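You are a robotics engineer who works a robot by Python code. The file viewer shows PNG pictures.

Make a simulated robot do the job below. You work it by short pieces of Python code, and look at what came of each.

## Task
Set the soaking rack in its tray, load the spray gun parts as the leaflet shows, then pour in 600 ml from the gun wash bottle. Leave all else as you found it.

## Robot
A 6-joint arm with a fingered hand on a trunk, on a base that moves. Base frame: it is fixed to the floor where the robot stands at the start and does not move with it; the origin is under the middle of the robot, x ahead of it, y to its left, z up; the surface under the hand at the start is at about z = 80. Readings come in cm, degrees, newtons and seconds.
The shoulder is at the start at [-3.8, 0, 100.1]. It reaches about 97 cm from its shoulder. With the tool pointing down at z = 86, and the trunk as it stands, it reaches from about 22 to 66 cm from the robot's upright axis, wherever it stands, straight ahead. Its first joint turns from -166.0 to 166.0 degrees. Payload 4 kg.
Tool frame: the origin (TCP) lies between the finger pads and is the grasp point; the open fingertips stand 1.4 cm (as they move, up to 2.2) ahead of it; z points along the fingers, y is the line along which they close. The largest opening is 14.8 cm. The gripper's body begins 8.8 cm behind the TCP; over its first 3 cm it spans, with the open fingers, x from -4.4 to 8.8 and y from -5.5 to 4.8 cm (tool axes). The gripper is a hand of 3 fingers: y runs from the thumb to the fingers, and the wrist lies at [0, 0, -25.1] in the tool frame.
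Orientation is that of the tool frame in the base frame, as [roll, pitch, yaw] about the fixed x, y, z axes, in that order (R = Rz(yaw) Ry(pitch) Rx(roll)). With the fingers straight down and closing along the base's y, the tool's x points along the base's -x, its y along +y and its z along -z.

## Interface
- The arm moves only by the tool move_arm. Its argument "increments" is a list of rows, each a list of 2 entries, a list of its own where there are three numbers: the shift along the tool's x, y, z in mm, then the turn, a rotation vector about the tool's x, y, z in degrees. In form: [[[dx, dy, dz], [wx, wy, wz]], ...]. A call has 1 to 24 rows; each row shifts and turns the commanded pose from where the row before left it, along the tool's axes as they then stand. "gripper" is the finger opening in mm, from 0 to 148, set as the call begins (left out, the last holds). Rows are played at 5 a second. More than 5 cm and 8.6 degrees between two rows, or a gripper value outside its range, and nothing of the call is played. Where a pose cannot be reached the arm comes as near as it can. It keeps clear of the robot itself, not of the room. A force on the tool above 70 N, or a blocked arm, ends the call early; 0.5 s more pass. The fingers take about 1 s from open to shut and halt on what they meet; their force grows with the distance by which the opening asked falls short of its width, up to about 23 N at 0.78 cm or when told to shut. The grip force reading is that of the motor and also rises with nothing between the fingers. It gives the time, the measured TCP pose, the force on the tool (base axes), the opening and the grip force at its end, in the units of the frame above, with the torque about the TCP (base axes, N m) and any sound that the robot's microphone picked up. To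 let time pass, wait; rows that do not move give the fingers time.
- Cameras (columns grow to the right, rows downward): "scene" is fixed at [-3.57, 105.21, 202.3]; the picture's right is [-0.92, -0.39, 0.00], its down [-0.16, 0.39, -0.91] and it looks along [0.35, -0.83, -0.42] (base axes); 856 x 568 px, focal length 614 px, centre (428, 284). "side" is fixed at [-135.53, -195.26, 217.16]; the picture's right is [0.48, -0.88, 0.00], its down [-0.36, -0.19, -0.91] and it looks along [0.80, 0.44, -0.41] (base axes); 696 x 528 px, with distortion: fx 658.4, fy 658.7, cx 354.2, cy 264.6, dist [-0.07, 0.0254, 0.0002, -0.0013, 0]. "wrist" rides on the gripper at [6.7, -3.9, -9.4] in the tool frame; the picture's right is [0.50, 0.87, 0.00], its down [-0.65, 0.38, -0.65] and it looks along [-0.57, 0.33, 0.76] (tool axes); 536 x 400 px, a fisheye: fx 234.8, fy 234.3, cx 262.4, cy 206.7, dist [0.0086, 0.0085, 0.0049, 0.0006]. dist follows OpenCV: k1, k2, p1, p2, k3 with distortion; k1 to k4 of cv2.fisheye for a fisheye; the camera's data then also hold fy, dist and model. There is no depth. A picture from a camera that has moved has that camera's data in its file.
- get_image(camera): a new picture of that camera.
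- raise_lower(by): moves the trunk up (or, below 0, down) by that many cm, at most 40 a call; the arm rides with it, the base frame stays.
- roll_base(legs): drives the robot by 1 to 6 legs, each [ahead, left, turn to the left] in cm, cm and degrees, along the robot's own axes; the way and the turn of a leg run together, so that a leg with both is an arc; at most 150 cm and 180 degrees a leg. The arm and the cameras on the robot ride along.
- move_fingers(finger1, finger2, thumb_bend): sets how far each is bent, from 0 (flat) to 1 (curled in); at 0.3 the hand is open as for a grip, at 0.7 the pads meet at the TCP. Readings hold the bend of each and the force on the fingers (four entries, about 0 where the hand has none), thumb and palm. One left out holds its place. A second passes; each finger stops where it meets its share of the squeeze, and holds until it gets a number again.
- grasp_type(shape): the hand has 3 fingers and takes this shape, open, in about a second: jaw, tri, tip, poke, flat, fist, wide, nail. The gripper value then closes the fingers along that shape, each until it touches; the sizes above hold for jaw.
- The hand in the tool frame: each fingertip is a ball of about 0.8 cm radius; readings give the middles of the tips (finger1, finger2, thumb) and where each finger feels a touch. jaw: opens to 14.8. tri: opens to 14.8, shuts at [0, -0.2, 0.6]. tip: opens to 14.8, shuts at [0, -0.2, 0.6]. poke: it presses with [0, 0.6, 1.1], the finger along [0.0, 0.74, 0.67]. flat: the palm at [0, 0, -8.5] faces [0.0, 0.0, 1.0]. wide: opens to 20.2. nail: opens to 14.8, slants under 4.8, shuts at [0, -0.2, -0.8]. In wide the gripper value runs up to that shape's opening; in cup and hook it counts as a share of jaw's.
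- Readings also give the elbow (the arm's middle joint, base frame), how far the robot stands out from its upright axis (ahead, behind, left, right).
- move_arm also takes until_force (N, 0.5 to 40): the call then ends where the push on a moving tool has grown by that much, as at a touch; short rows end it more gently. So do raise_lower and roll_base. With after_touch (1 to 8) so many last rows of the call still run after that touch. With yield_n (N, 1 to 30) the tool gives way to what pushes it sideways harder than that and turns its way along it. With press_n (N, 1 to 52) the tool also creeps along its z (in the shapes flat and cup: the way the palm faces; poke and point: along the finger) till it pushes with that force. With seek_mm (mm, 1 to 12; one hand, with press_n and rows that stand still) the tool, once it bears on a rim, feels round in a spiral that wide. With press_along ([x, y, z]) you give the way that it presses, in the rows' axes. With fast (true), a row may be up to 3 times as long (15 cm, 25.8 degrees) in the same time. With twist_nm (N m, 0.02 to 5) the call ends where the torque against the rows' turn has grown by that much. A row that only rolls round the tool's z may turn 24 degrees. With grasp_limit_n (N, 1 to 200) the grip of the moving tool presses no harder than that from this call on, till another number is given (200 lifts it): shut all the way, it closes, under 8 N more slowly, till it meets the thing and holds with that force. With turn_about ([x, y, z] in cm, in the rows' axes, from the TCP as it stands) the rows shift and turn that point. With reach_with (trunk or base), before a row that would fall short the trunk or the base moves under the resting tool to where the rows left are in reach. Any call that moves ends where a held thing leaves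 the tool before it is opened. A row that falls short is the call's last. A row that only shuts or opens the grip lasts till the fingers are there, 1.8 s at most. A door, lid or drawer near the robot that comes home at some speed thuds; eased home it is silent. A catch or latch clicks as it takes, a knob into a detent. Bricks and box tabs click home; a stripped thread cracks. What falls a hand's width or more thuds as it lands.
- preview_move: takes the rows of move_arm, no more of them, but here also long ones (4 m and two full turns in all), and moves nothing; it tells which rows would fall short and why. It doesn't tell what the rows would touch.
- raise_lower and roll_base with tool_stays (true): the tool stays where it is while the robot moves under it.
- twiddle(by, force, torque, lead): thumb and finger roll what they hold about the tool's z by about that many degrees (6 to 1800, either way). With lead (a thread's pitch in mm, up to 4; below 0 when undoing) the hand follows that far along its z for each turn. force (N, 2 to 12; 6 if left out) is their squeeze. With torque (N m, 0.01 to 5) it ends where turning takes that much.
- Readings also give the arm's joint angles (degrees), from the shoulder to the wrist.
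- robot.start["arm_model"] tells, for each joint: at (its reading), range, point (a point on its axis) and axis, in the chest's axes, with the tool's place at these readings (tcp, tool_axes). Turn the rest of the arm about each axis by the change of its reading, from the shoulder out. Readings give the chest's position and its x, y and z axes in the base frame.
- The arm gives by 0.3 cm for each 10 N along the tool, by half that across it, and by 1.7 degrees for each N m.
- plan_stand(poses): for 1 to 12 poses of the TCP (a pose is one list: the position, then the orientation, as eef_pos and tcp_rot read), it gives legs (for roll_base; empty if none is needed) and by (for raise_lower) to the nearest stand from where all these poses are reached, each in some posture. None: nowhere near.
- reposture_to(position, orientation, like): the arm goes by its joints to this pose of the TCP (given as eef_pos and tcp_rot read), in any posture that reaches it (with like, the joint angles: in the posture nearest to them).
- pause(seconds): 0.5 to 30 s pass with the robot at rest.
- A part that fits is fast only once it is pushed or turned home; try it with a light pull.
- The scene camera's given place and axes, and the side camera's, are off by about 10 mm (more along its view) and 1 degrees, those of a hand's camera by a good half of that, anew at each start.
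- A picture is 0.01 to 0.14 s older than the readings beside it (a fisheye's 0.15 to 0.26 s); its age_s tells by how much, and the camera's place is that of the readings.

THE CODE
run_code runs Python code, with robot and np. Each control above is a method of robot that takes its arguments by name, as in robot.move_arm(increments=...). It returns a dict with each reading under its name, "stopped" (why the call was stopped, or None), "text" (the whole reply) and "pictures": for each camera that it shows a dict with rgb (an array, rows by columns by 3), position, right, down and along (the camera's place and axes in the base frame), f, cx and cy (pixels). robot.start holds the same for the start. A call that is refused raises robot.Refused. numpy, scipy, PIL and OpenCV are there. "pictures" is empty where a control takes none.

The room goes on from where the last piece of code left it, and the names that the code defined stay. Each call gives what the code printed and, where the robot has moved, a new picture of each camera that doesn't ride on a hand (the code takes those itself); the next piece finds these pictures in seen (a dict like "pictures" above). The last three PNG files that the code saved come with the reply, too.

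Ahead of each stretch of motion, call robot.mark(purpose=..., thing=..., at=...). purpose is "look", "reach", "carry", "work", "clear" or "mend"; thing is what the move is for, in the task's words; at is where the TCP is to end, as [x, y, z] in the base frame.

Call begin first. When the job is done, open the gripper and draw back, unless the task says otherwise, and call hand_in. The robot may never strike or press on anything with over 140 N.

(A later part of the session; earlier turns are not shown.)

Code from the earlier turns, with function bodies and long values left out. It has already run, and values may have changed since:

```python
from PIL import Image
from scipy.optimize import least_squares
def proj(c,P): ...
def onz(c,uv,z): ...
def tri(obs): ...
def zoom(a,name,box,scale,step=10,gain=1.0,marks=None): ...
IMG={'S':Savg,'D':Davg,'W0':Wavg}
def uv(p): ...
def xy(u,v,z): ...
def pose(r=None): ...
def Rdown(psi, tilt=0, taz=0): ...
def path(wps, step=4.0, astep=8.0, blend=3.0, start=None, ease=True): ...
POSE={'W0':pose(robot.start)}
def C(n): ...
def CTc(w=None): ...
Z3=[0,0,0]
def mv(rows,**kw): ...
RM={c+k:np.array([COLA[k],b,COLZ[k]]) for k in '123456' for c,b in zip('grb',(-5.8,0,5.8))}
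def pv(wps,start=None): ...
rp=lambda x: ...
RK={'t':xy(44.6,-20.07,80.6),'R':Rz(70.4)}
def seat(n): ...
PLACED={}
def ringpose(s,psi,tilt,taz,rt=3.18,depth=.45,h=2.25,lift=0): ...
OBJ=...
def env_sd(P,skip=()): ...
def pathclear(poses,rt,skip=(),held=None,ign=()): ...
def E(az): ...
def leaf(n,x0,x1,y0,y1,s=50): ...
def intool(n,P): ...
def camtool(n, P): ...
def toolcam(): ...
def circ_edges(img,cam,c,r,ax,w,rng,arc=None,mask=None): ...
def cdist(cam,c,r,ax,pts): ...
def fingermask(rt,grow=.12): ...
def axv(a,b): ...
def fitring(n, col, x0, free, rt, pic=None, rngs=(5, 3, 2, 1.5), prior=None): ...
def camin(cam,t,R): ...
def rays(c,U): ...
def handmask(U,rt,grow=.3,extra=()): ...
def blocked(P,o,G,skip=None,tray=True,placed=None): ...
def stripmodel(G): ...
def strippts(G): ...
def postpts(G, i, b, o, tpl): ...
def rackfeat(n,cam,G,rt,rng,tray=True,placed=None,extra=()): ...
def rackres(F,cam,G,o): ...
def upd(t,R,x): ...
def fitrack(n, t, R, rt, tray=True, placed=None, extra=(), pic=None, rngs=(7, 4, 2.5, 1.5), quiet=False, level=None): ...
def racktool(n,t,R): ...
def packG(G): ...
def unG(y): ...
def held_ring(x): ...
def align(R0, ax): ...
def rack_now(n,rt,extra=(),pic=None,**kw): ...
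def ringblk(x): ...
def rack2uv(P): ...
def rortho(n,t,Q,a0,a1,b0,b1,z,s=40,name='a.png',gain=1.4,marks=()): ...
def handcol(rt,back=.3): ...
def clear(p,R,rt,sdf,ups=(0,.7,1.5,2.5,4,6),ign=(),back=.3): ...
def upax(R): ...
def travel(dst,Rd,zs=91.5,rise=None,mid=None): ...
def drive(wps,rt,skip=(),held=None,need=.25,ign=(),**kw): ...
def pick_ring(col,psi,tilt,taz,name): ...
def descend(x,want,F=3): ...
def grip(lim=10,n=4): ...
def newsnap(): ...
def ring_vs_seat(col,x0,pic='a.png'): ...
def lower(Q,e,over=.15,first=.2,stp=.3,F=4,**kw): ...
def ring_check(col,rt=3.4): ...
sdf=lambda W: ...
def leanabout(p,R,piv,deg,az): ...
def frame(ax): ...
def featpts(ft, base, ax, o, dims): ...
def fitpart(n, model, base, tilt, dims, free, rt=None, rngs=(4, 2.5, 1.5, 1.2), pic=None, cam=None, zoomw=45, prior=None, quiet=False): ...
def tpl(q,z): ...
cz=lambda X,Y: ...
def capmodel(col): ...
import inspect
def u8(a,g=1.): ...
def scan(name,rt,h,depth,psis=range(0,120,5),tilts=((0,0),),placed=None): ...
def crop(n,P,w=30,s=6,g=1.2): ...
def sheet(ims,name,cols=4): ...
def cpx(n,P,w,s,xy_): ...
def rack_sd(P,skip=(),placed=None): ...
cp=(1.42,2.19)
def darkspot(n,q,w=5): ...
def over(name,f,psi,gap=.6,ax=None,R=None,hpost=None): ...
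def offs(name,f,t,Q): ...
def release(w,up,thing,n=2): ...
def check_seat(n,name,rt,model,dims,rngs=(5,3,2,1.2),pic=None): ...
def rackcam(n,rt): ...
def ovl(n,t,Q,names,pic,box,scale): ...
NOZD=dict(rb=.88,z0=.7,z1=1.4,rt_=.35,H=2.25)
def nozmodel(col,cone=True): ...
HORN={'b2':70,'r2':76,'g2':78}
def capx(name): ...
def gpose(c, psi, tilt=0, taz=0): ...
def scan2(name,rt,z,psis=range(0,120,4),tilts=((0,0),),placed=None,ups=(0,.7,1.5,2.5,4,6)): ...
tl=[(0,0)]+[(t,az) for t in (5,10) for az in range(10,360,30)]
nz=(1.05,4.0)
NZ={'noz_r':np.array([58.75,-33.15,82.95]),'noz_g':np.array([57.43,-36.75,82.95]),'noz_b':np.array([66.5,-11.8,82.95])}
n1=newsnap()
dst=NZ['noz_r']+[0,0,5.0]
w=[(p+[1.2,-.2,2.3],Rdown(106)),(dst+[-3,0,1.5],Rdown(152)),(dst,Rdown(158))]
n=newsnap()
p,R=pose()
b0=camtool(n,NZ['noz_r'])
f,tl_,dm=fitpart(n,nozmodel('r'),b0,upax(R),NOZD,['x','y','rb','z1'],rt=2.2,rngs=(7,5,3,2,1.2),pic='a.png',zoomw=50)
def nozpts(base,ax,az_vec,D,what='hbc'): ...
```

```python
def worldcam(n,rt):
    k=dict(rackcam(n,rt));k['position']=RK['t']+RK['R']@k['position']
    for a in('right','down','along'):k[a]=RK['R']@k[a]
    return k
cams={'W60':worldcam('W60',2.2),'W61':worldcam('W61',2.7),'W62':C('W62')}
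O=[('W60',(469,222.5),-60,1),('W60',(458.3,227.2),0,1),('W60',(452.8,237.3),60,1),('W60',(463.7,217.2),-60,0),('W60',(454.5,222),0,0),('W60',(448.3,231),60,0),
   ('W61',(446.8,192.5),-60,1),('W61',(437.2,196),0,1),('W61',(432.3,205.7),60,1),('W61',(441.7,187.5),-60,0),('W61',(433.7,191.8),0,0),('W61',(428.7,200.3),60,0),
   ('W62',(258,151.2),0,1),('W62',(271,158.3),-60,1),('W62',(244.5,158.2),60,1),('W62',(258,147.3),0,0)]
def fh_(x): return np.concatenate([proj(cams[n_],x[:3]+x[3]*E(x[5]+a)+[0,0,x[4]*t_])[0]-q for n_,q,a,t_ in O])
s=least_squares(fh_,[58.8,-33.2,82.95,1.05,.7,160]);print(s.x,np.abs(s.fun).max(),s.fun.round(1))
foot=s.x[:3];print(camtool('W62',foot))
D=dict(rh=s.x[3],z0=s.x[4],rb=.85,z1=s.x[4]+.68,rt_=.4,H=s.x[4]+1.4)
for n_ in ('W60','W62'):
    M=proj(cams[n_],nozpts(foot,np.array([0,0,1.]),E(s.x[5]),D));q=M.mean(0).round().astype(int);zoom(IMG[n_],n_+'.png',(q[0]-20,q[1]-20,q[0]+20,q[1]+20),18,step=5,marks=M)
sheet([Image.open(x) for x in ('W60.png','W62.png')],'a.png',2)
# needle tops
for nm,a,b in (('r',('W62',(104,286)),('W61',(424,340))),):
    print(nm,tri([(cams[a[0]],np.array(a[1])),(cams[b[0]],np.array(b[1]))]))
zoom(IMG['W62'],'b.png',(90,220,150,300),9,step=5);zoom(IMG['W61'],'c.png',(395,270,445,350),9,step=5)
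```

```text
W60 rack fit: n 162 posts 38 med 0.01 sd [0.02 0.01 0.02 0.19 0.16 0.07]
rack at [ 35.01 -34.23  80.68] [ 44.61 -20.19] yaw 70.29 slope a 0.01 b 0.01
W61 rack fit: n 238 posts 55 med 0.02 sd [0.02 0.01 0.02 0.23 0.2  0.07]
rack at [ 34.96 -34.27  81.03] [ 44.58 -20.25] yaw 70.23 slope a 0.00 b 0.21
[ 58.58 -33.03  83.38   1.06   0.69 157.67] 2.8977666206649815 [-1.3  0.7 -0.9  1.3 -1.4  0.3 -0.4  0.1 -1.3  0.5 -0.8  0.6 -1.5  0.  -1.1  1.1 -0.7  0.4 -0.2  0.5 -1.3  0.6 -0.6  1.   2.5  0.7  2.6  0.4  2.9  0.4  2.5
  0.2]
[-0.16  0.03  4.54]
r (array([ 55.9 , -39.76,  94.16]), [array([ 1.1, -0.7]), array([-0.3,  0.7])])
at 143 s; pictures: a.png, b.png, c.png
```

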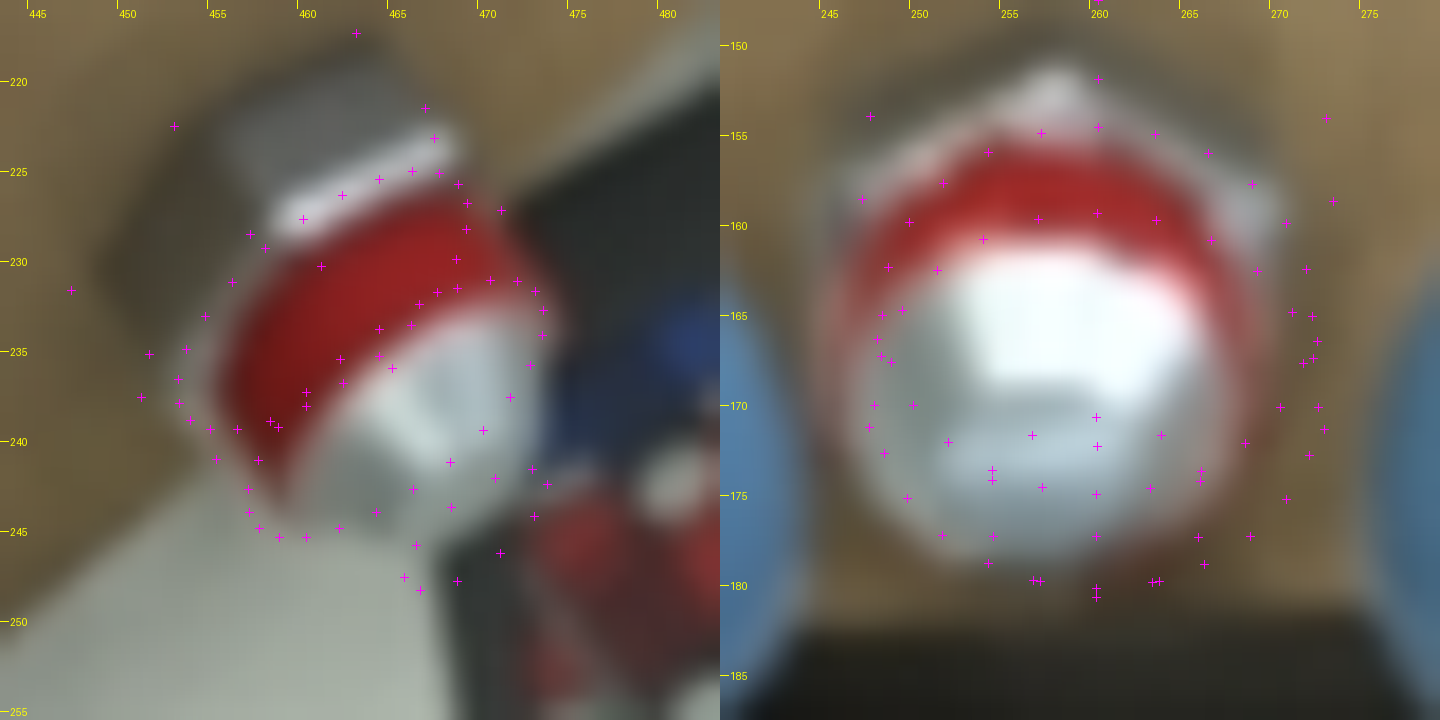

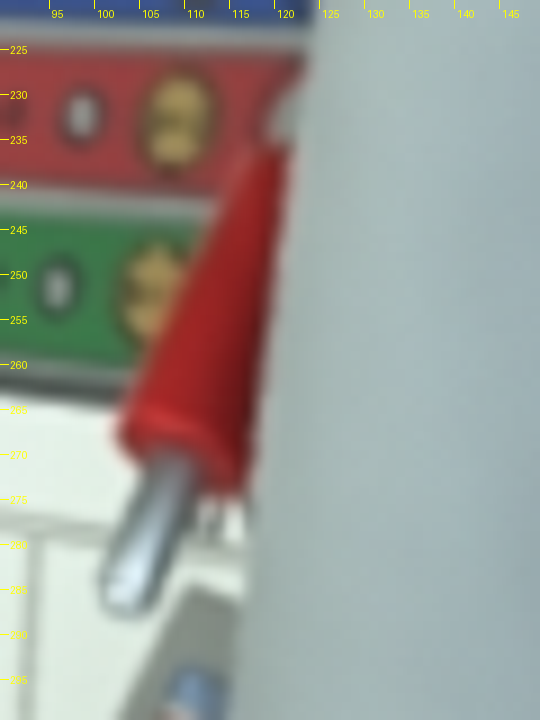

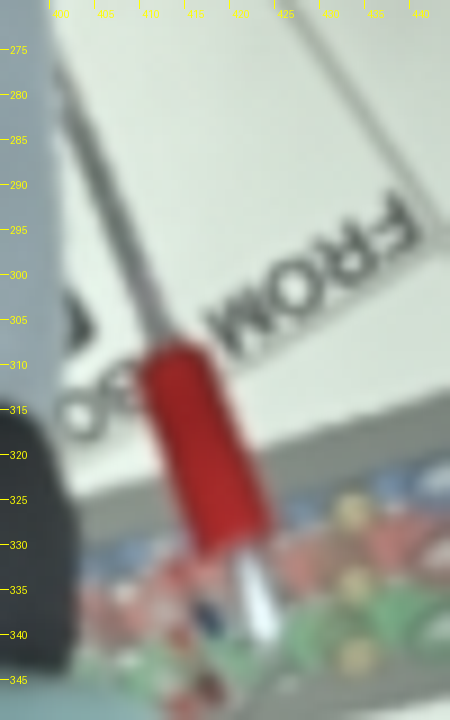

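```python
k=CTc();p,R=POSE['W62'];up=R.T@[0,0,1.]
def hexfit(n,O,z,az=160,free_z=False,rh=1.05,z0=.69):
    p,R=POSE[n];up=R.T@[0,0,1.]
    def g(x): return np.concatenate([proj(CTc(),np.array([x[0],x[1],x[3] if free_z else z])+R.T@(rh*E(x[2]+a))+up*z0*t_)[0]-q for q,a,t_ in O])
    s=least_squares(g,[0,0,az,z]);return s.x.round(2),np.abs(s.fun).max().round(1)
O62=[(q,a,t_) for n_,q,a,t_ in O if n_=='W62']
print(hexfit('W62',O62,4.55),hexfit('W62',O62,4.75),hexfit('W62',O62,4.95),hexfit('W62',O62,4.75,free_z=True))
print('hole',tri([(cams['W61'],np.array([515.,106.5])),(cams['W62'],np.array([398.,160.]))]))
x=hexfit('W62',O62,4.7)[0];f=np.array([x[0],x[1],4.7]);dn=R.T@[0,0,-1.];lat=f-(f@dn)*dn
rows=[[(10*(lat+dn*.7)).tolist(),Z3],[(10*dn*.9).tolist(),Z3],[(10*dn*.6).tolist(),Z3]]+[[(10*dn*.25).tolist(),Z3]]*5
r=mv(rows,gripper=27,until_force=2.5)
n=newsnap();print(n,(p-pose()[0]).round(2))
zoom(IMG[n],'a.png',(200,130,320,250),7,step=10)
```

```text
(array([ -0.22,  -0.16, 157.31,   4.55]), np.float64(0.3)) (array([ -0.32,  -0.11, 157.31,   4.75]), np.float64(0.5)) (array([ -0.41,  -0.06, 157.31,   4.95]), np.float64(0.7)) (array([ -0.11,  -0.21, 157.31,   4.32]), np.float64(0.3))
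hole (array([ 62.32, -22.37,  83.54]), [array([-1.7,  0.6]), array([1.9, 0.8])])
t 145.5 pos [ 58.77 -33.27  84.9 ] uv [ 66.6  -11.16] psi 157.7 zax [0.005, -0.001, -1.0] F [-0.6, 0.3, 0.7] T [0.0, 0.03, -0.02] w 2.84 gf 0.0 ff [0.9, 0.0, 0.0, 0.0, 0.0, 0.1] q [25.9, 24.8, 0.0, 93.5, 6.3, 51.5, -67.5] STOP: stopped in row 8: the force on the tool changed by as much as was asked; the commanded pose now lies on the row's line, as far along as the tool got
   > touch: [[1.8, 0.89, 1.52], -, -]
   > joints allow a turn about the tool's z of: [240.0, -100.0]
   > stops so far: 1
   > stopped in row 8: the force on the tool changed by as much as was asked; the commanded pose now lies on the row's line, as far along as the tool got
W63 [-0.08  0.31  3.03]
at 146 s; pictures: scene, side, a.png
```

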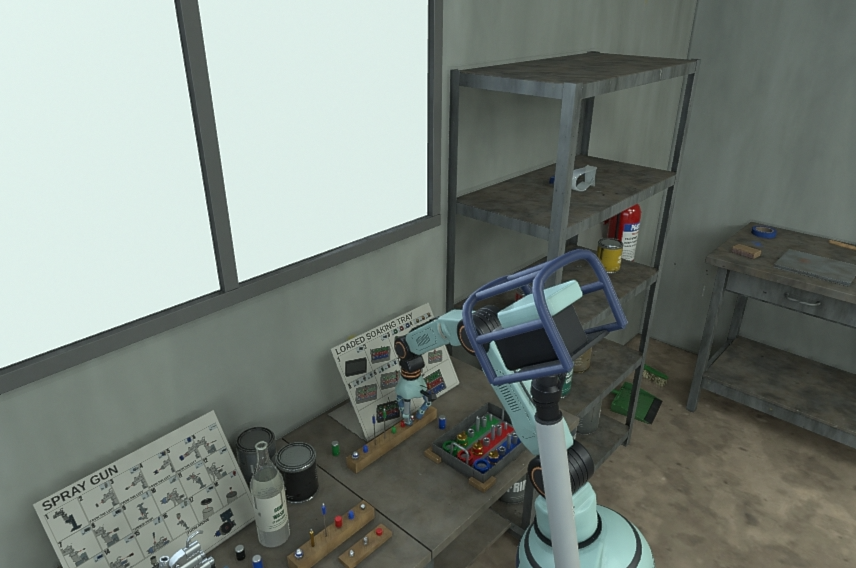

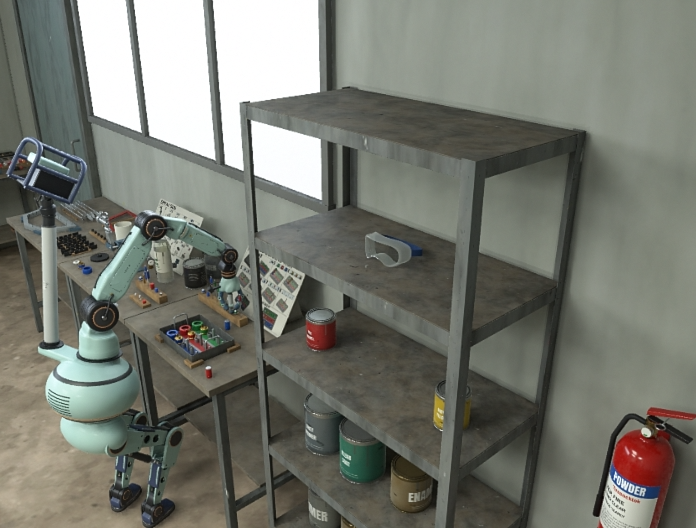

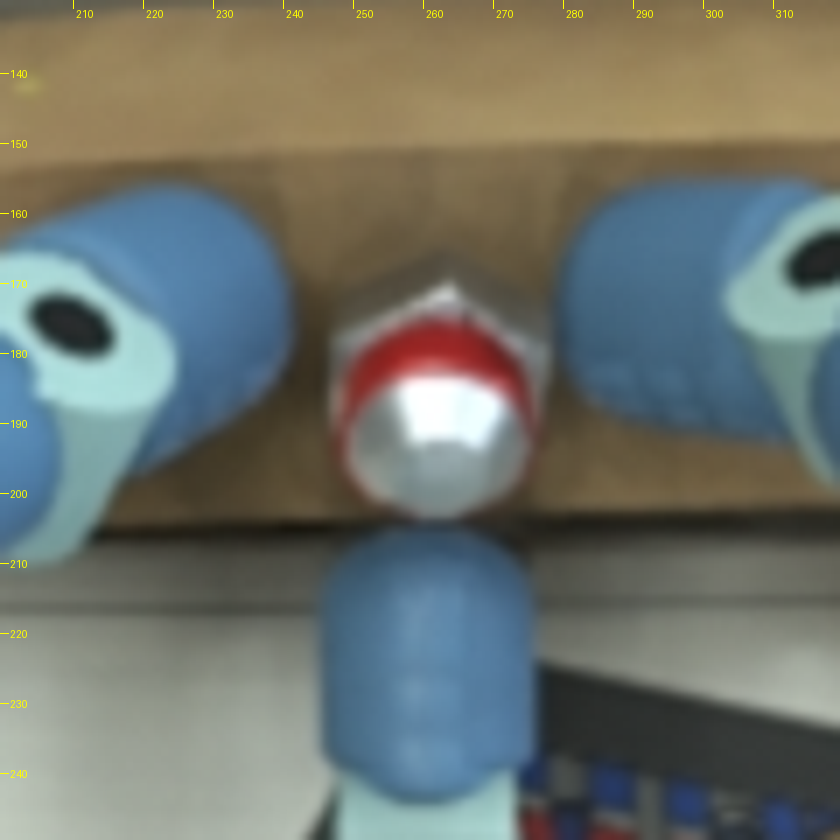

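```python
print(hexfit('W63',[((263.2,170),0,1),((278,178),-60,1),((246.7,178),60,1),((263.2,165),0,0)],1.7,free_z=True),hexfit('W63',[((263.2,170),0,1),((278,178),-60,1),((246.7,178),60,1),((263.2,165),0,0)],1.7))
r=grip(9)
n=newsnap();print(n)
zoom(IMG[n],'a.png',(220,140,300,220),10,step=5)
```

```text
(array([  0.23,  -0.04, 156.71,   1.54]), np.float64(0.6)) (array([  0.14,   0.01, 156.72,   1.7 ]), np.float64(0.7))
t 147.2 pos [ 58.81 -33.34  84.93] uv [ 66.67 -11.22] psi 157.7 zax [0.005, -0.001, -1.0] F [0.0, 0.0, 2.5] T [0.03, 0.04, 0.01] w 1.4 gf 8.8 ff [6.6, 5.6, 0.0, 0.1, 6.9, 0.0] q [25.9, 24.8, 0.0, 93.5, 6.3, 51.6, -67.4] STOP: None
   > mean force: [0.0, 0.49, 1.54]
   > touch: [[0.9, 0.47, 0.81], [-0.64, 0.42, 0.62], [-0.08, -0.9, 0.84]]
   > joints allow a turn about the tool's z of: [240.0, -100.0]
   > stops so far: 1
[[1.26, 0.85, 0.57], [-1.03, 0.6, 0.53], [0.03, -1.45, 0.56]]
W64
at 147 s; pictures: scene, side, a.png
```

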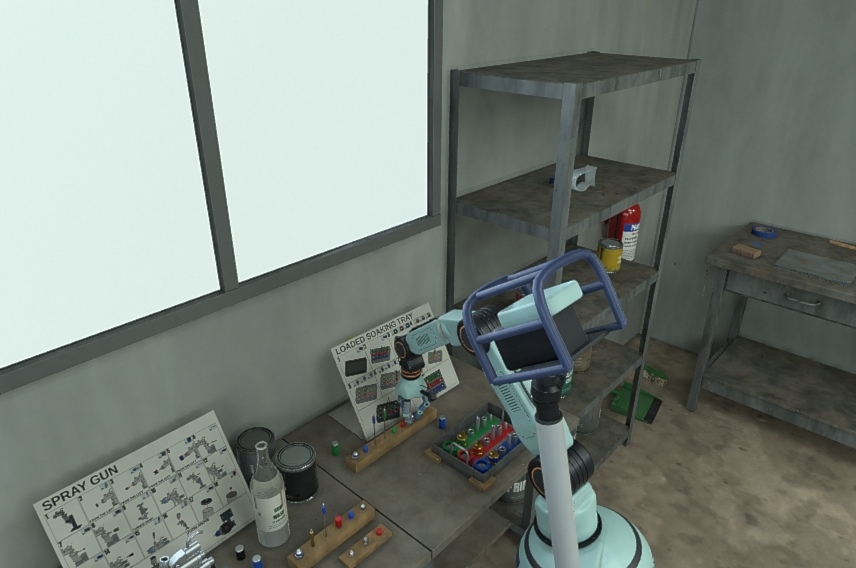

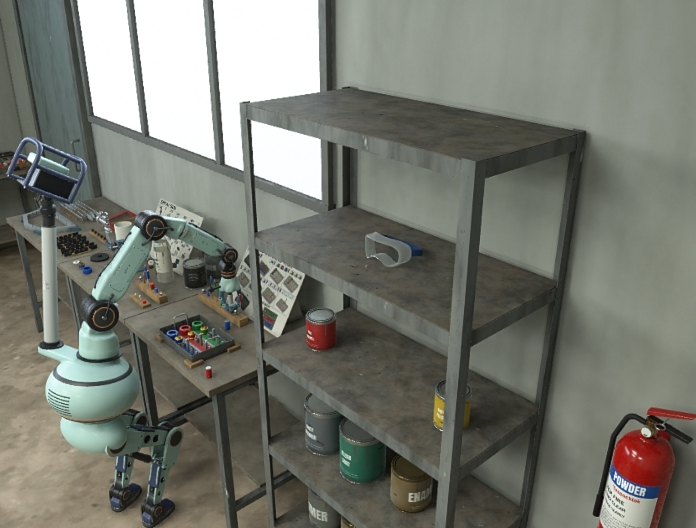

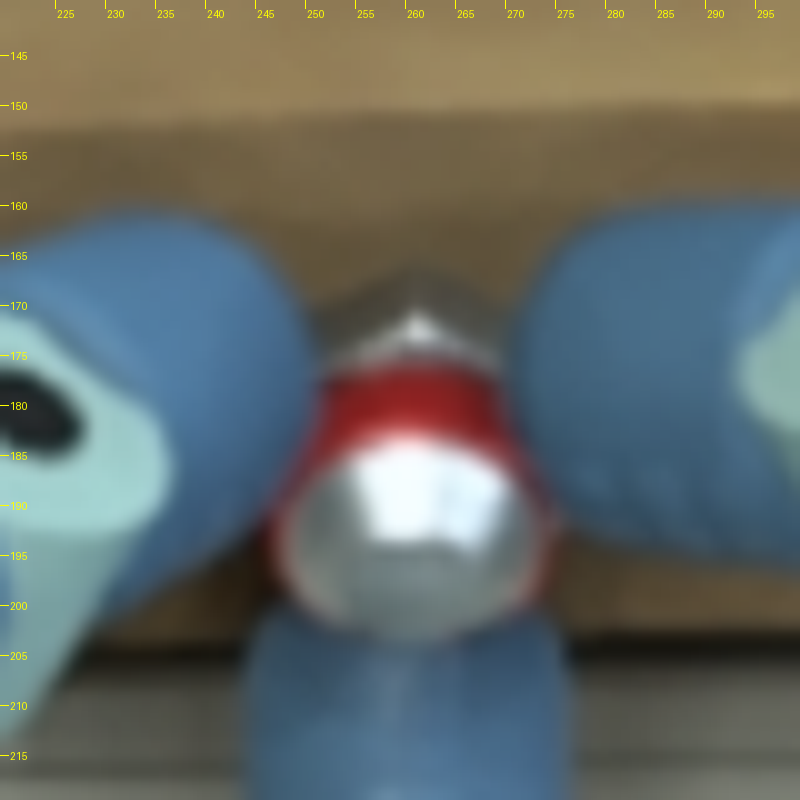

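```python
fh=np.array([.05,0,1.7]);del OBJ['noz_r']
dst,Rd=over('r3',fh,156,gap=2.15);p,R=pose()
HN=[([0,0,2.0],.7),([0,0,2.9],.6)]
robot.mark(purpose='carry',thing='red fluid nozzle',at=(dst-[0,0,2.15]).round(1).tolist())
w=[(p+[0,0,3.0],R),(p+[-4,0,5.2],R),(dst*[1,1,0]+[2,0,90.3],Rd),(dst,Rd)]
print(pathclear(path(w,step=3,blend=1.2),1.8,('r3',),HN,('block',)))
r=drive(w,1.8,skip=('r3',),held=HN,extra=3,step=3,blend=1.2,ign=('block',),need=.1)
n=newsnap();p,R=pose()
zoom(IMG[n],'a.png',(220,130,300,210),10,step=5)
t,Q=rack_now(n,1.75,extra=[(np.array([0,0,1.5]),1.6)],pic='b.png')
print(offs('r3',fh,t,Q))
```

```text
(0.1, 'noz_g', 'tback', 0)
clearance (0.1, 'noz_g', 'tback', 0) rows 11
t 150.2 pos [ 34.98 -34.48  86.51] uv [ 44.66 -20.44] psi 156.3 zax [-0.0, -0.0, -1.0] F [-0.3, -0.4, -0.9] T [0.01, -0.01, 0.03] w 1.41 gf 6.8 ff [6.8, 4.6, 0.1, 0.1, 4.6, 0.1] q [46.5, 1.8, 0.0, 131.7, 12.9, 39.5, -92.4] STOP: None
   > mean force: [-0.23, 0.24, -0.71]
   > touch: [[0.65, 0.56, 0.77], [-0.46, 0.5, 0.7], [0.12, -0.72, 0.56]]
   > joints allow a turn about the tool's z of: [260.0, -80.0]
   > stops so far: 1
W65 rack fit: n 308 posts 107 med 0.1 sd [0.01 0.01 0.03 0.13 0.15 0.06]
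rack at [ 35.04 -34.19  80.74] [ 44.62 -20.14] yaw 70.23 slope a -0.05 b 0.11
[-0.08  0.01  4.07]
at 150 s; pictures: scene, side, a.png, b.png
```

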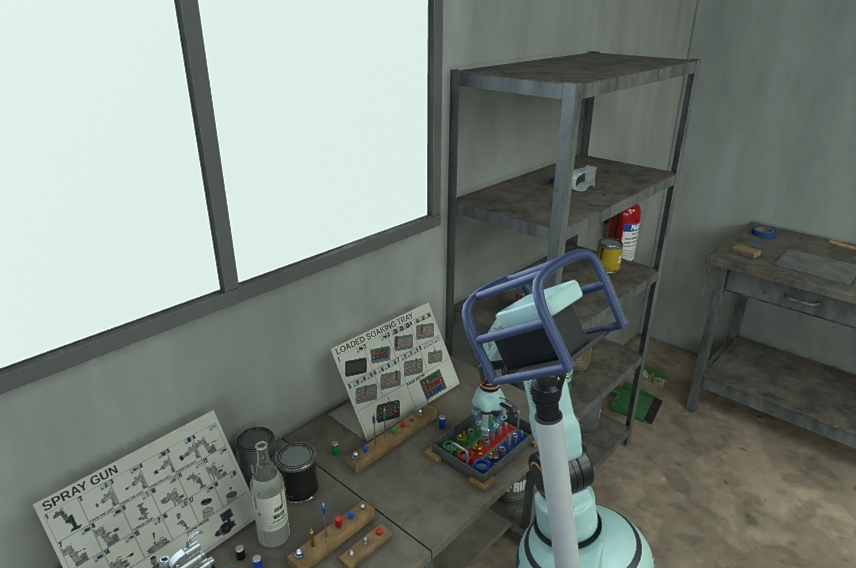

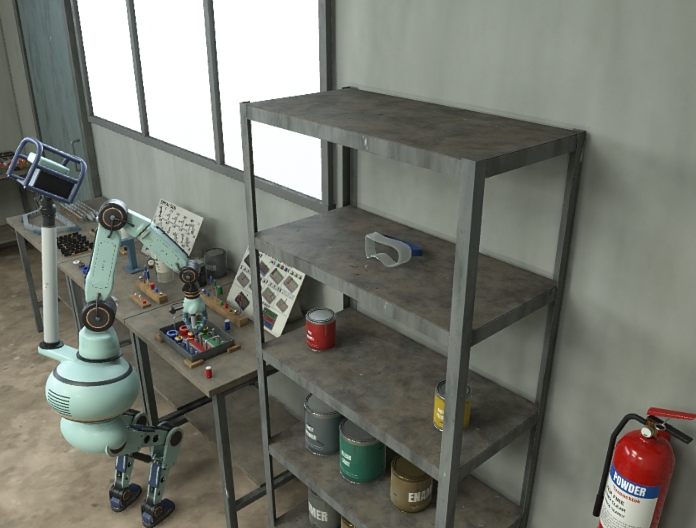

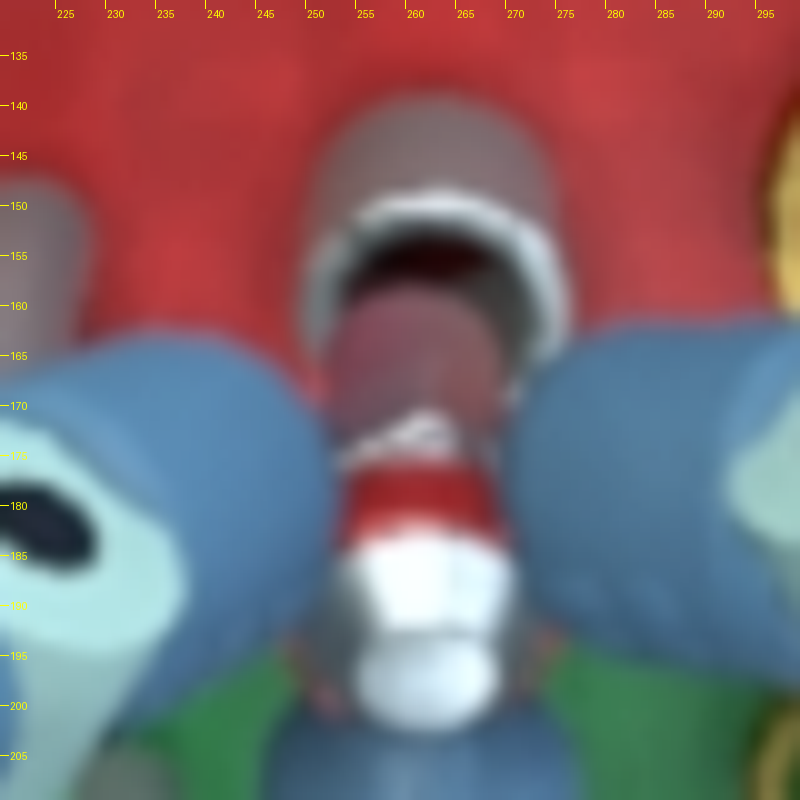

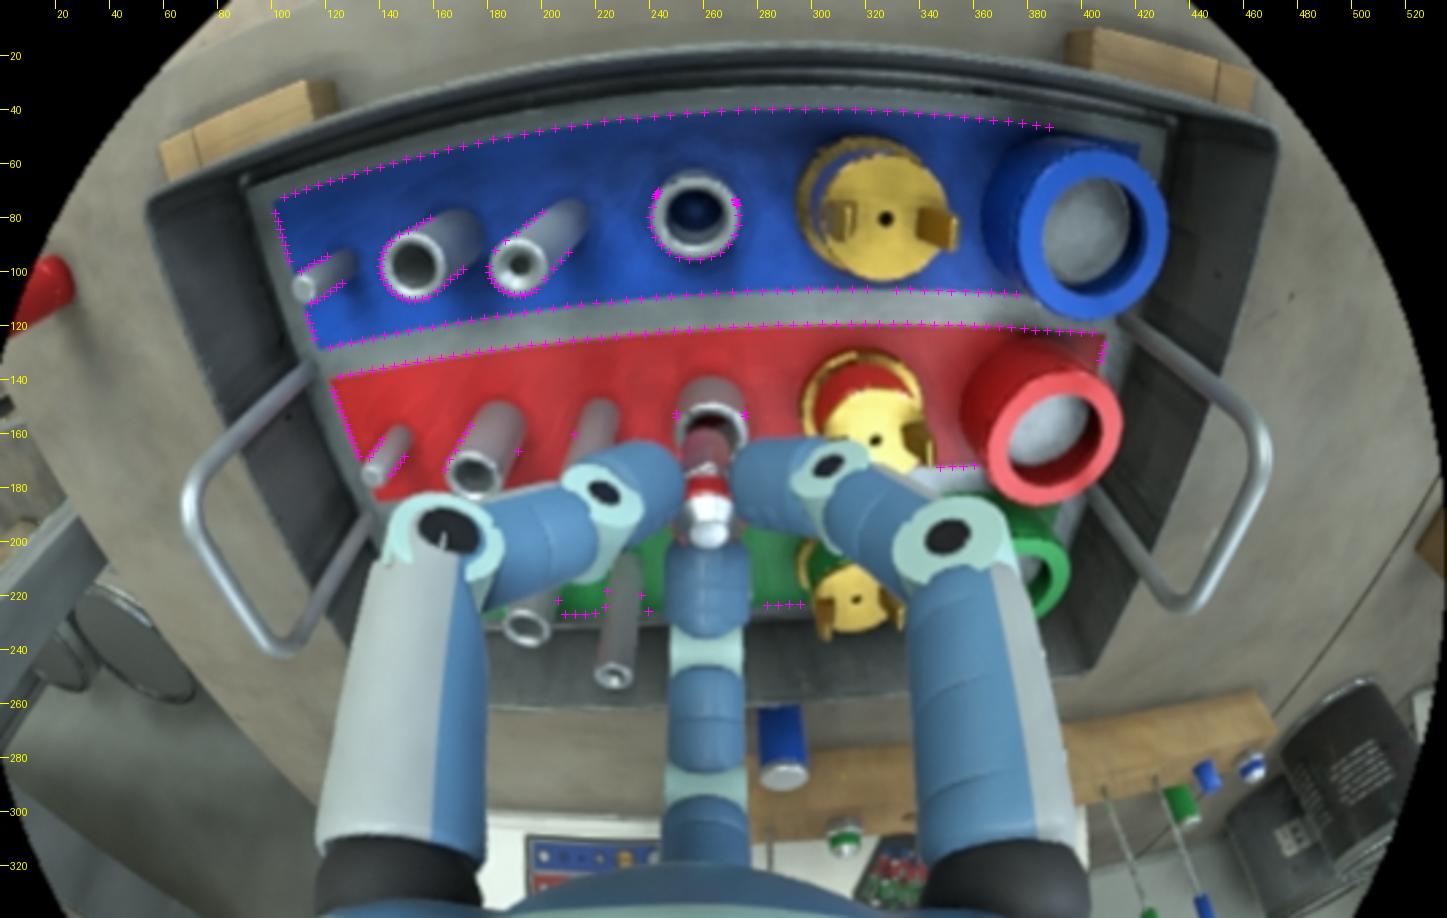

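```python
k=CTc()
def ptfit(n,O,x0,free,pic=None):
    # O: (pixel, radius toward the camera, height on the part's axis); unknowns x y z a b L
    V=dict(x0);o=k['position']
    def pts(W):
        b_=np.array([W['x'],W['y'],W['z']]);ax=axv(W['a'],W['b']);d=o-b_;d-=ax*(d@ax);d/=np.linalg.norm(d)
        return np.array([b_+d*(W[r_] if isinstance(r_,str) else r_)+ax*(W[h] if isinstance(h,str) else h) for q,r_,h in O])
    def g(y):
        W=dict(V);W.update(zip(free,y));return (proj(k,pts(W))-np.array([q for q,_,_ in O])).ravel()
    s=least_squares(g,[V[q] for q in free]);V.update(zip(free,s.x));print(n,{q:round(float(V[q]),2) for q in free},s.fun.round(1));return V
ua=upax(POSE['W64'][1])
V=ptfit('W64',[((261.1,170.8),1.05,.69),((260.6,183),.76,1.38),((261,193.7),'rt','H')],dict(x=0,y=0,z=1.65,a=ua[0],b=ua[1],rt=.42,H=2.1),['x','y','H'])
V=ptfit('W65',[((261.6,170.8),1.05,.69),((261.3,182),.76,1.38),((262,192.9),'rt','H'),((262,197.7),0,'H'),((260.6,158),.62,'L')],dict(V,L=-1.5),['x','y','a','b','L'])
V2=ptfit('W65',[((261.6,170.8),1.05,.69),((261.3,182),.76,1.38),((262,192.9),'rt','H'),((262,197.7),0,'H'),((260.6,158),.62,'L')],dict(V,a=0,b=0,L=-1.5),['x','y','L'])
for W in (V,V2):
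    b_=np.array([W['x'],W['y'],W['z']]);tip=b_+axv(W['a'],W['b'])*W['L'];print(offs('r3',b_,t,Q),offs('r3',tip,t,Q))
print(upax(R))
```

```text
W64 {'x': 0.06, 'y': -0.06, 'H': 1.99} [-0.2  0.7  0.3 -0.7 -0.1 -0. ]
W65 {'x': 0.09, 'y': -0.03, 'a': 1.71, 'b': 0.15, 'L': -1.75} [-0.4 -0.   0.2 -0.6 -0.1 -0.3  0.1  0.9  0.2 -0. ]
W65 {'x': 0.13, 'y': -0.05, 'L': -1.6} [-0.1 -0.2  0.2 -0.6 -0.5 -0.1 -0.4  1.   0.9 -0. ]
[-0.09  0.06  4.12] [-0.12  0.01  2.38]
[-0.08  0.1   4.12] [-0.08  0.1   2.52]
[ 0. -0.]
at 150 s; pictures: none, as the robot has not moved
```

```python
e=np.array([-.10,.05,4.12-1.84])
r=lower(Q,e,over=.25,first=.2,stp=.33,F=3.5)
n=newsnap();p,R=pose()
zoom(IMG[n],'a.png',(220,130,300,210),10,step=5)
t,Q=rack_now(n,1.75,extra=[(np.array([0,0,1.5]),1.6)],pic='b.png')
print(offs('r3',np.array([.1,-.03,1.65]),t,Q))
```

```text
t 152.9 pos [ 35.07 -34.4   84.38] uv [ 44.72 -20.33] psi 156.3 zax [-0.001, -0.001, -1.0] F [-0.6, 0.2, -0.2] T [-0.01, 0.0, 0.02] w 1.32 gf 8.7 ff [8.4, 5.9, 0.1, 0.0, 6.5, 0.0] q [45.6, 4.5, 0.0, 132.8, 13.8, 35.6, -92.8] STOP: stopped in row 10: the force on the tool changed by as much as was asked; the commanded pose now lies on the row's line, as far along as the tool got
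   > touch: [[0.66, 0.52, 0.64], [-0.45, 0.47, 0.51], [0.11, -0.79, 0.59]]
   > joints allow a turn about the tool's z of: [260.0, -80.0]
   > stops so far: 1
   > stopped in row 10: the force on the tool changed by as much as was asked; the commanded pose now lies on the row's line, as far along as the tool got
went down 2.13 of 2.28
W66 rack fit: n 268 posts 80 med 0.1 sd [0.01 0.01 0.02 0.13 0.15 0.06]
rack at [ 34.97 -34.26  80.73] [ 44.58 -20.24] yaw 70.27 slope a -0.08 b 0.14
[ 0.12 -0.03  2.  ]
at 153 s; pictures: scene, side, a.png, b.png
```

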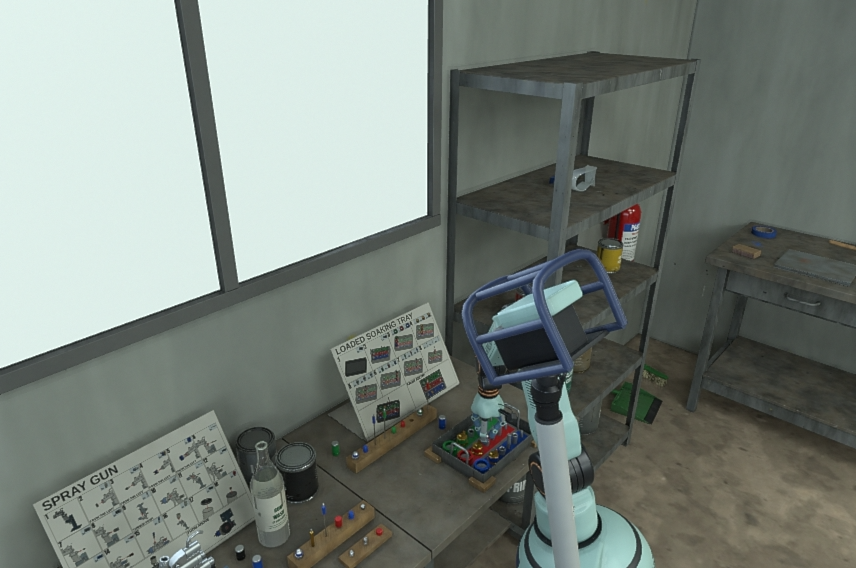

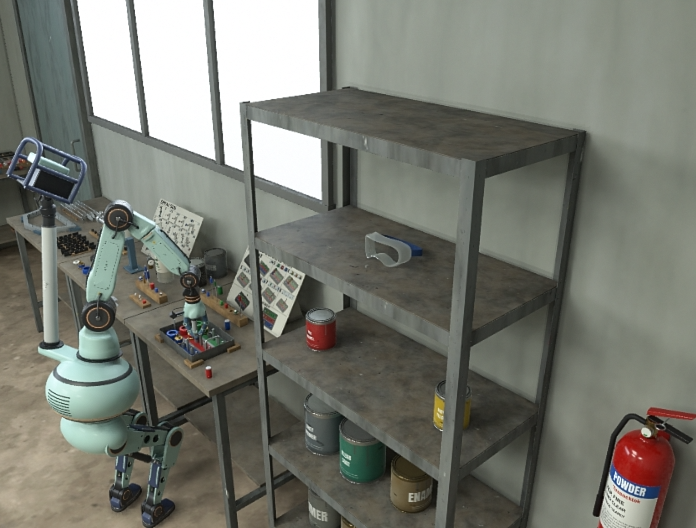

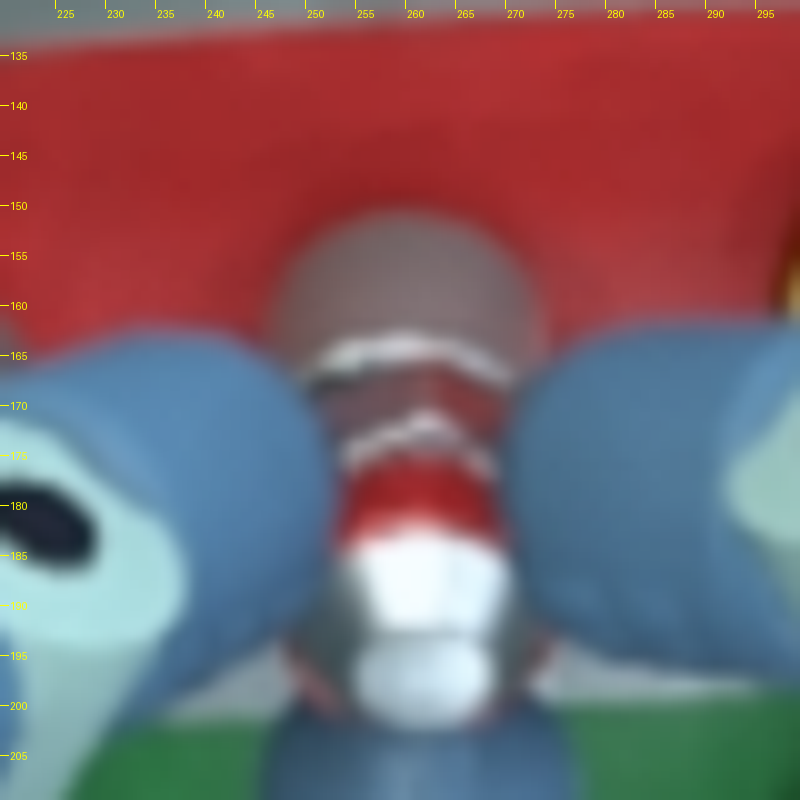

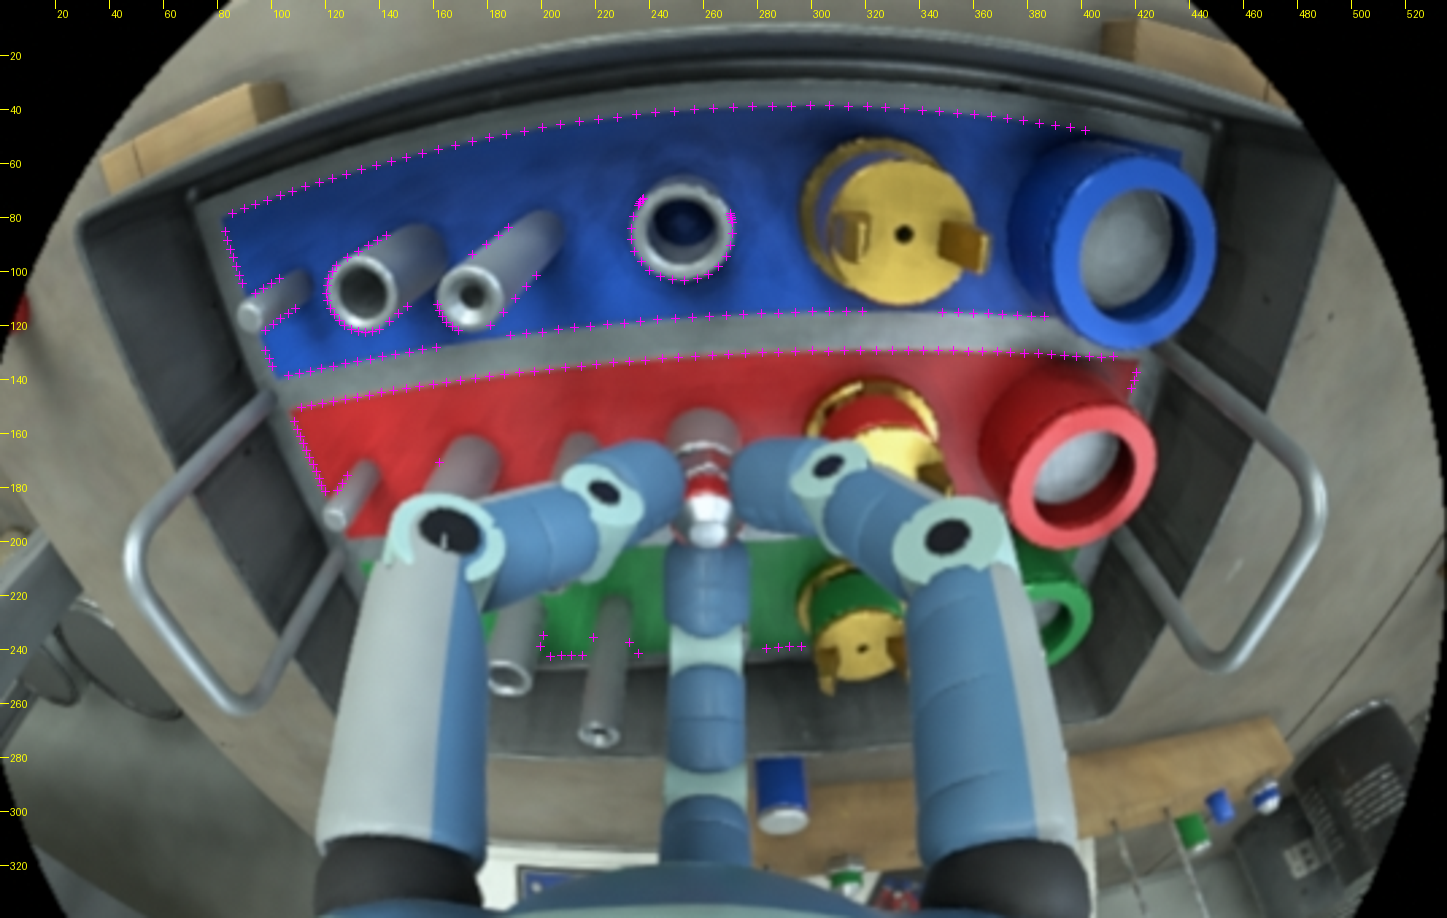

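```python
kc=rackcam(n,1.75);s0=RM['r3']*[1,1,0];d=kc['position']-s0;d[2]=0;d/=np.linalg.norm(d)
for nm,r_,z in (('rim outer',.99,1.84),('rim inner',.73,1.84),('base',.99,0)):print(nm,proj(kc,s0+d*r_+[0,0,z])[0].round(1))
for g in (0,.15,.3,.45):
    print(g,[proj(kc,s0+d*r_+[0,0,1.84+g+z])[0].round(1).tolist() for r_,z in ((1.05,0),(1.05,.69),(.76,1.38),(0,2.0))])
print(IMG[n][158:186,258:264].mean(1).round().astype(int).tolist())
```

```text
W66 rack fit: n 268 posts 80 med 0.1 sd [0.01 0.01 0.02 0.13 0.15 0.06]
rack at [ 34.97 -34.26  80.73] [ 44.58 -20.24] yaw 70.27 slope a -0.08 b 0.14
rim outer [259.8 164.2]
rim inner [259.8 167.9]
base [260.  150.5]
0 [[259.8, 163.4], [259.8, 169.3], [259.7, 180.0], [259.5, 197.2]]
0.15 [[259.8, 164.7], [259.8, 170.7], [259.6, 181.5], [259.5, 198.9]]
0.3 [[259.8, 165.9], [259.7, 172.1], [259.6, 183.1], [259.4, 200.6]]
0.45 [[259.8, 167.2], [259.7, 173.5], [259.6, 184.6], [259.4, 202.3]]
[[124, 109, 112], [126, 111, 114], [128, 112, 115], [128, 112, 115], [129, 117, 120], [156, 149, 153], [190, 187, 191], [175, 168, 173], [130, 113, 117], [111, 82, 86], [116, 80, 84], [117, 82, 86], [119, 89, 94], [137, 117, 122], [161, 150, 156], [158, 150, 155], [139, 120, 125], [136, 89, 94], [142, 63, 68], [148, 46, 51], [153, 41, 45], [155, 41, 44], [164, 52, 54], [186, 89, 90], [206, 138, 140], [221, 188, 192], [241, 235, 240], [246, 251, 254]]
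at 153 s; pictures: none, as the robot has not moved
```

```python
nz=(1.05,4.0);PLACED['r3']=nz
def env2(W,skip=()):
    return env_sd(W,skip)
# block top by touch: about 83.4
_src=inspect.getsource(env_sd).replace('80,82.95','80,83.4');exec(_src)
for k_ in ('noz_g','noz_b'): OBJ[k_]=(OBJ[k_][0],.85,85.4);NZ[k_][2]=83.4
for k_ in ('valve_r','valve_g','valve_b'): OBJ[k_]=(OBJ[k_][0],.6,85.1)
c62=C('W62')
print('noz_g',onz(c62,[205,160.5],84.1),' needle base',uv(onz(c62,[162.3,166],83.4)),' noz_r',uv(onz(c62,[257.5,166],84.75)))
c65=worldcam('W65',1.75)
zoom(IMG['W65'],'a.png',(260,270,400,350),8,step=10)
for nm,a in (('W61',(424,339.5)),):
    print(uv(tri([(cams['W61'],np.array(a)),(c62,np.array([103.3,285.]))])[0]))
for psi_s in (156,104,36,276):
  for pp in (110,115,122,130):
    for ta in (70,85):
        az=ta+psi_s-pp
        o=scan2('g3',1.9,3.35,psis=range(psi_s-6,psi_s+7,2),tilts=((10,az),));print(psi_s,pp,ta,max(o))
```

```text
noz_g [ 56.66 -36.53  84.1 ]  needle base [ 66.33 -18.75  83.4 ]  noz_r [ 66.01 -11.19  84.75]
W65 rack fit: n 304 posts 103 med 0.1 sd [0.01 0.01 0.03 0.13 0.15 0.06]
rack at [ 35.04 -34.19  80.74] [ 44.62 -20.14] yaw 70.23 slope a -0.05 b 0.11
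[ 66.02 -18.19  94.16]
156 110 70 ((0.25, 'wfar', '2back'), 158, 10, 116)
156 110 85 ((0.27, 'g4', 't0'), 158, 10, 131)
156 115 70 ((0.23, 'wfar', '2back'), 158, 10, 111)
156 115 85 ((0.28, 'g4', 't0'), 158, 10, 126)
156 122 70 ((0.2, 'wfar', '2back'), 160, 10, 104)
156 122 85 ((0.26, 'wfar', '2back'), 158, 10, 119)
156 130 70 ((0.17, 'wfar', '2back'), 160, 10, 96)
156 130 85 ((0.23, 'wfar', '2back'), 158, 10, 111)
104 110 70 ((0.08, 'g4', '20'), 98, 10, 64)
104 110 85 ((0.08, 'g2', '10'), 100, 10, 79)
104 115 70 ((0.1, 'g4', '20'), 98, 10, 59)
104 115 85 ((0.08, 'g2', '10'), 100, 10, 74)
104 122 70 ((0.11, 'g4', '20'), 98, 10, 52)
104 122 85 ((0.08, 'g2', '10'), 100, 10, 67)
104 130 70 ((0.11, 'g4', '20'), 98, 10, 44)
104 130 85 ((0.1, 'g4', '20'), 98, 10, 59)
36 110 70 ((-0.25, 'wfar', '1back'), 30, 10, -4)
36 110 85 ((-0.22, 'wfar', '1back'), 30, 10, 11)
36 115 70 ((-0.25, 'wfar', '1back'), 30, 10, -9)
36 115 85 ((-0.23, 'wfar', '1back'), 30, 10, 6)
36 122 70 ((-0.26, 'wfar', '1back'), 30, 10, -16)
36 122 85 ((-0.24, 'wfar', '1back'), 30, 10, -1)
36 130 70 ((-0.26, 'wfar', '1back'), 30, 10, -24)
36 130 85 ((-0.25, 'wfar', '1back'), 30, 10, -9)
276 110 70 ((0.13, 'wfar', 'tback'), 274, 10, 236)
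276 110 85 ((0.02, 'wfar', 'tback'), 278, 10, 251)
276 115 70 ((0.15, 'wfar', 'tback'), 272, 10, 231)
276 115 85 ((0.05, 'wfar', 'tback'), 276, 10, 246)
276 122 70 ((0.17, 'wfar', 'tback'), 272, 10, 224)
276 122 85 ((0.11, 'wfar', 'tback'), 276, 10, 239)
276 130 70 ((0.2, 'wfar', 'tback'), 272, 10, 216)
276 130 85 ((0.15, 'wfar', 'tback'), 272, 10, 231)
at 153 s; pictures: a.png
```

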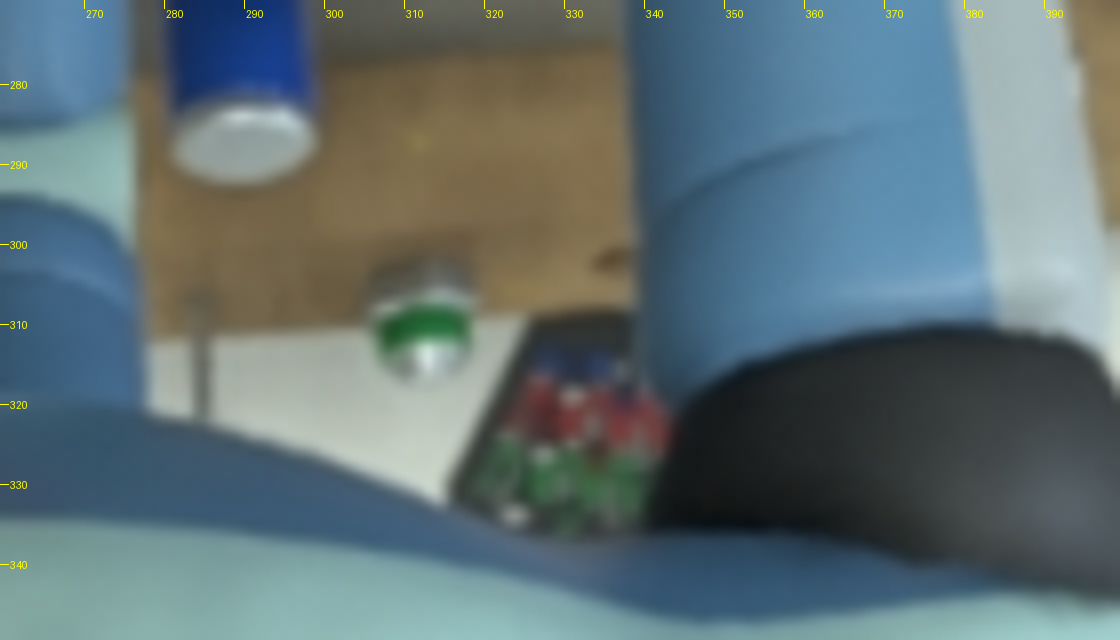

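```python
NZ['noz_g']=xy(66.4,-14.97,83.4);OBJ['noz_g']=(NZ['noz_g'][:2],.85,85.4)
OBJ['needle_r']=(xy(66.25,-18.45,0)[:2],.45,93.1);OBJ['tail_r']=(xy(66.15,-18.3,0)[:2],.17,94.2)
gp,Rg=gpose(NZ['noz_g']+[0,0,1.0+.36],115,11,75);print(gp)
print('at the grip',clear(gp,Rg,2.35,lambda W:env_sd(W,('noz_g',)),ups=(0,.5,1,2,3,4),ign=('block',)))
r=release(21,4.0,'red fluid nozzle')
n1=newsnap();p,R=pose()
hov=gp+[0,0,3.1]
w=[(p+[1.5,.5,2.0],Rdown(152,1,75)),(xy(59,-11.5,90.2),Rdown(122,9,75)),(xy(65.8,-11.6,89.2),Rg),(hov,Rg)]
print(pathclear(path(w,blend=2.5),2.35),pv(w))
Image.fromarray(u8(IMG[n1])).resize((1072,800),Image.BICUBIC).save('b.png')
```

```text
[ 57.31 -36.67  85.35]
at the grip (1.0, 'tail_r', 'palm')
t 154.8 pos [ 35.03 -34.28  88.49] uv [ 44.64 -20.23] psi 156.3 zax [-0.0, -0.0, -1.0] F [0.3, 0.5, 1.1] T [0.01, 0.0, 0.01] w 2.17 gf 0.1 ff [0.1, 0.0, 0.1, 0.0, 0.1, 0.0] q [46.3, -0.4, 0.0, 130.5, 12.0, 42.6, -91.2] STOP: None
   > joints allow a turn about the tool's z of: [260.0, -80.0]
   > stops so far: 1
(1.12, 'needle_r', '20', 7) every row is in reach
at 155 s; pictures: scene, side, b.png
```

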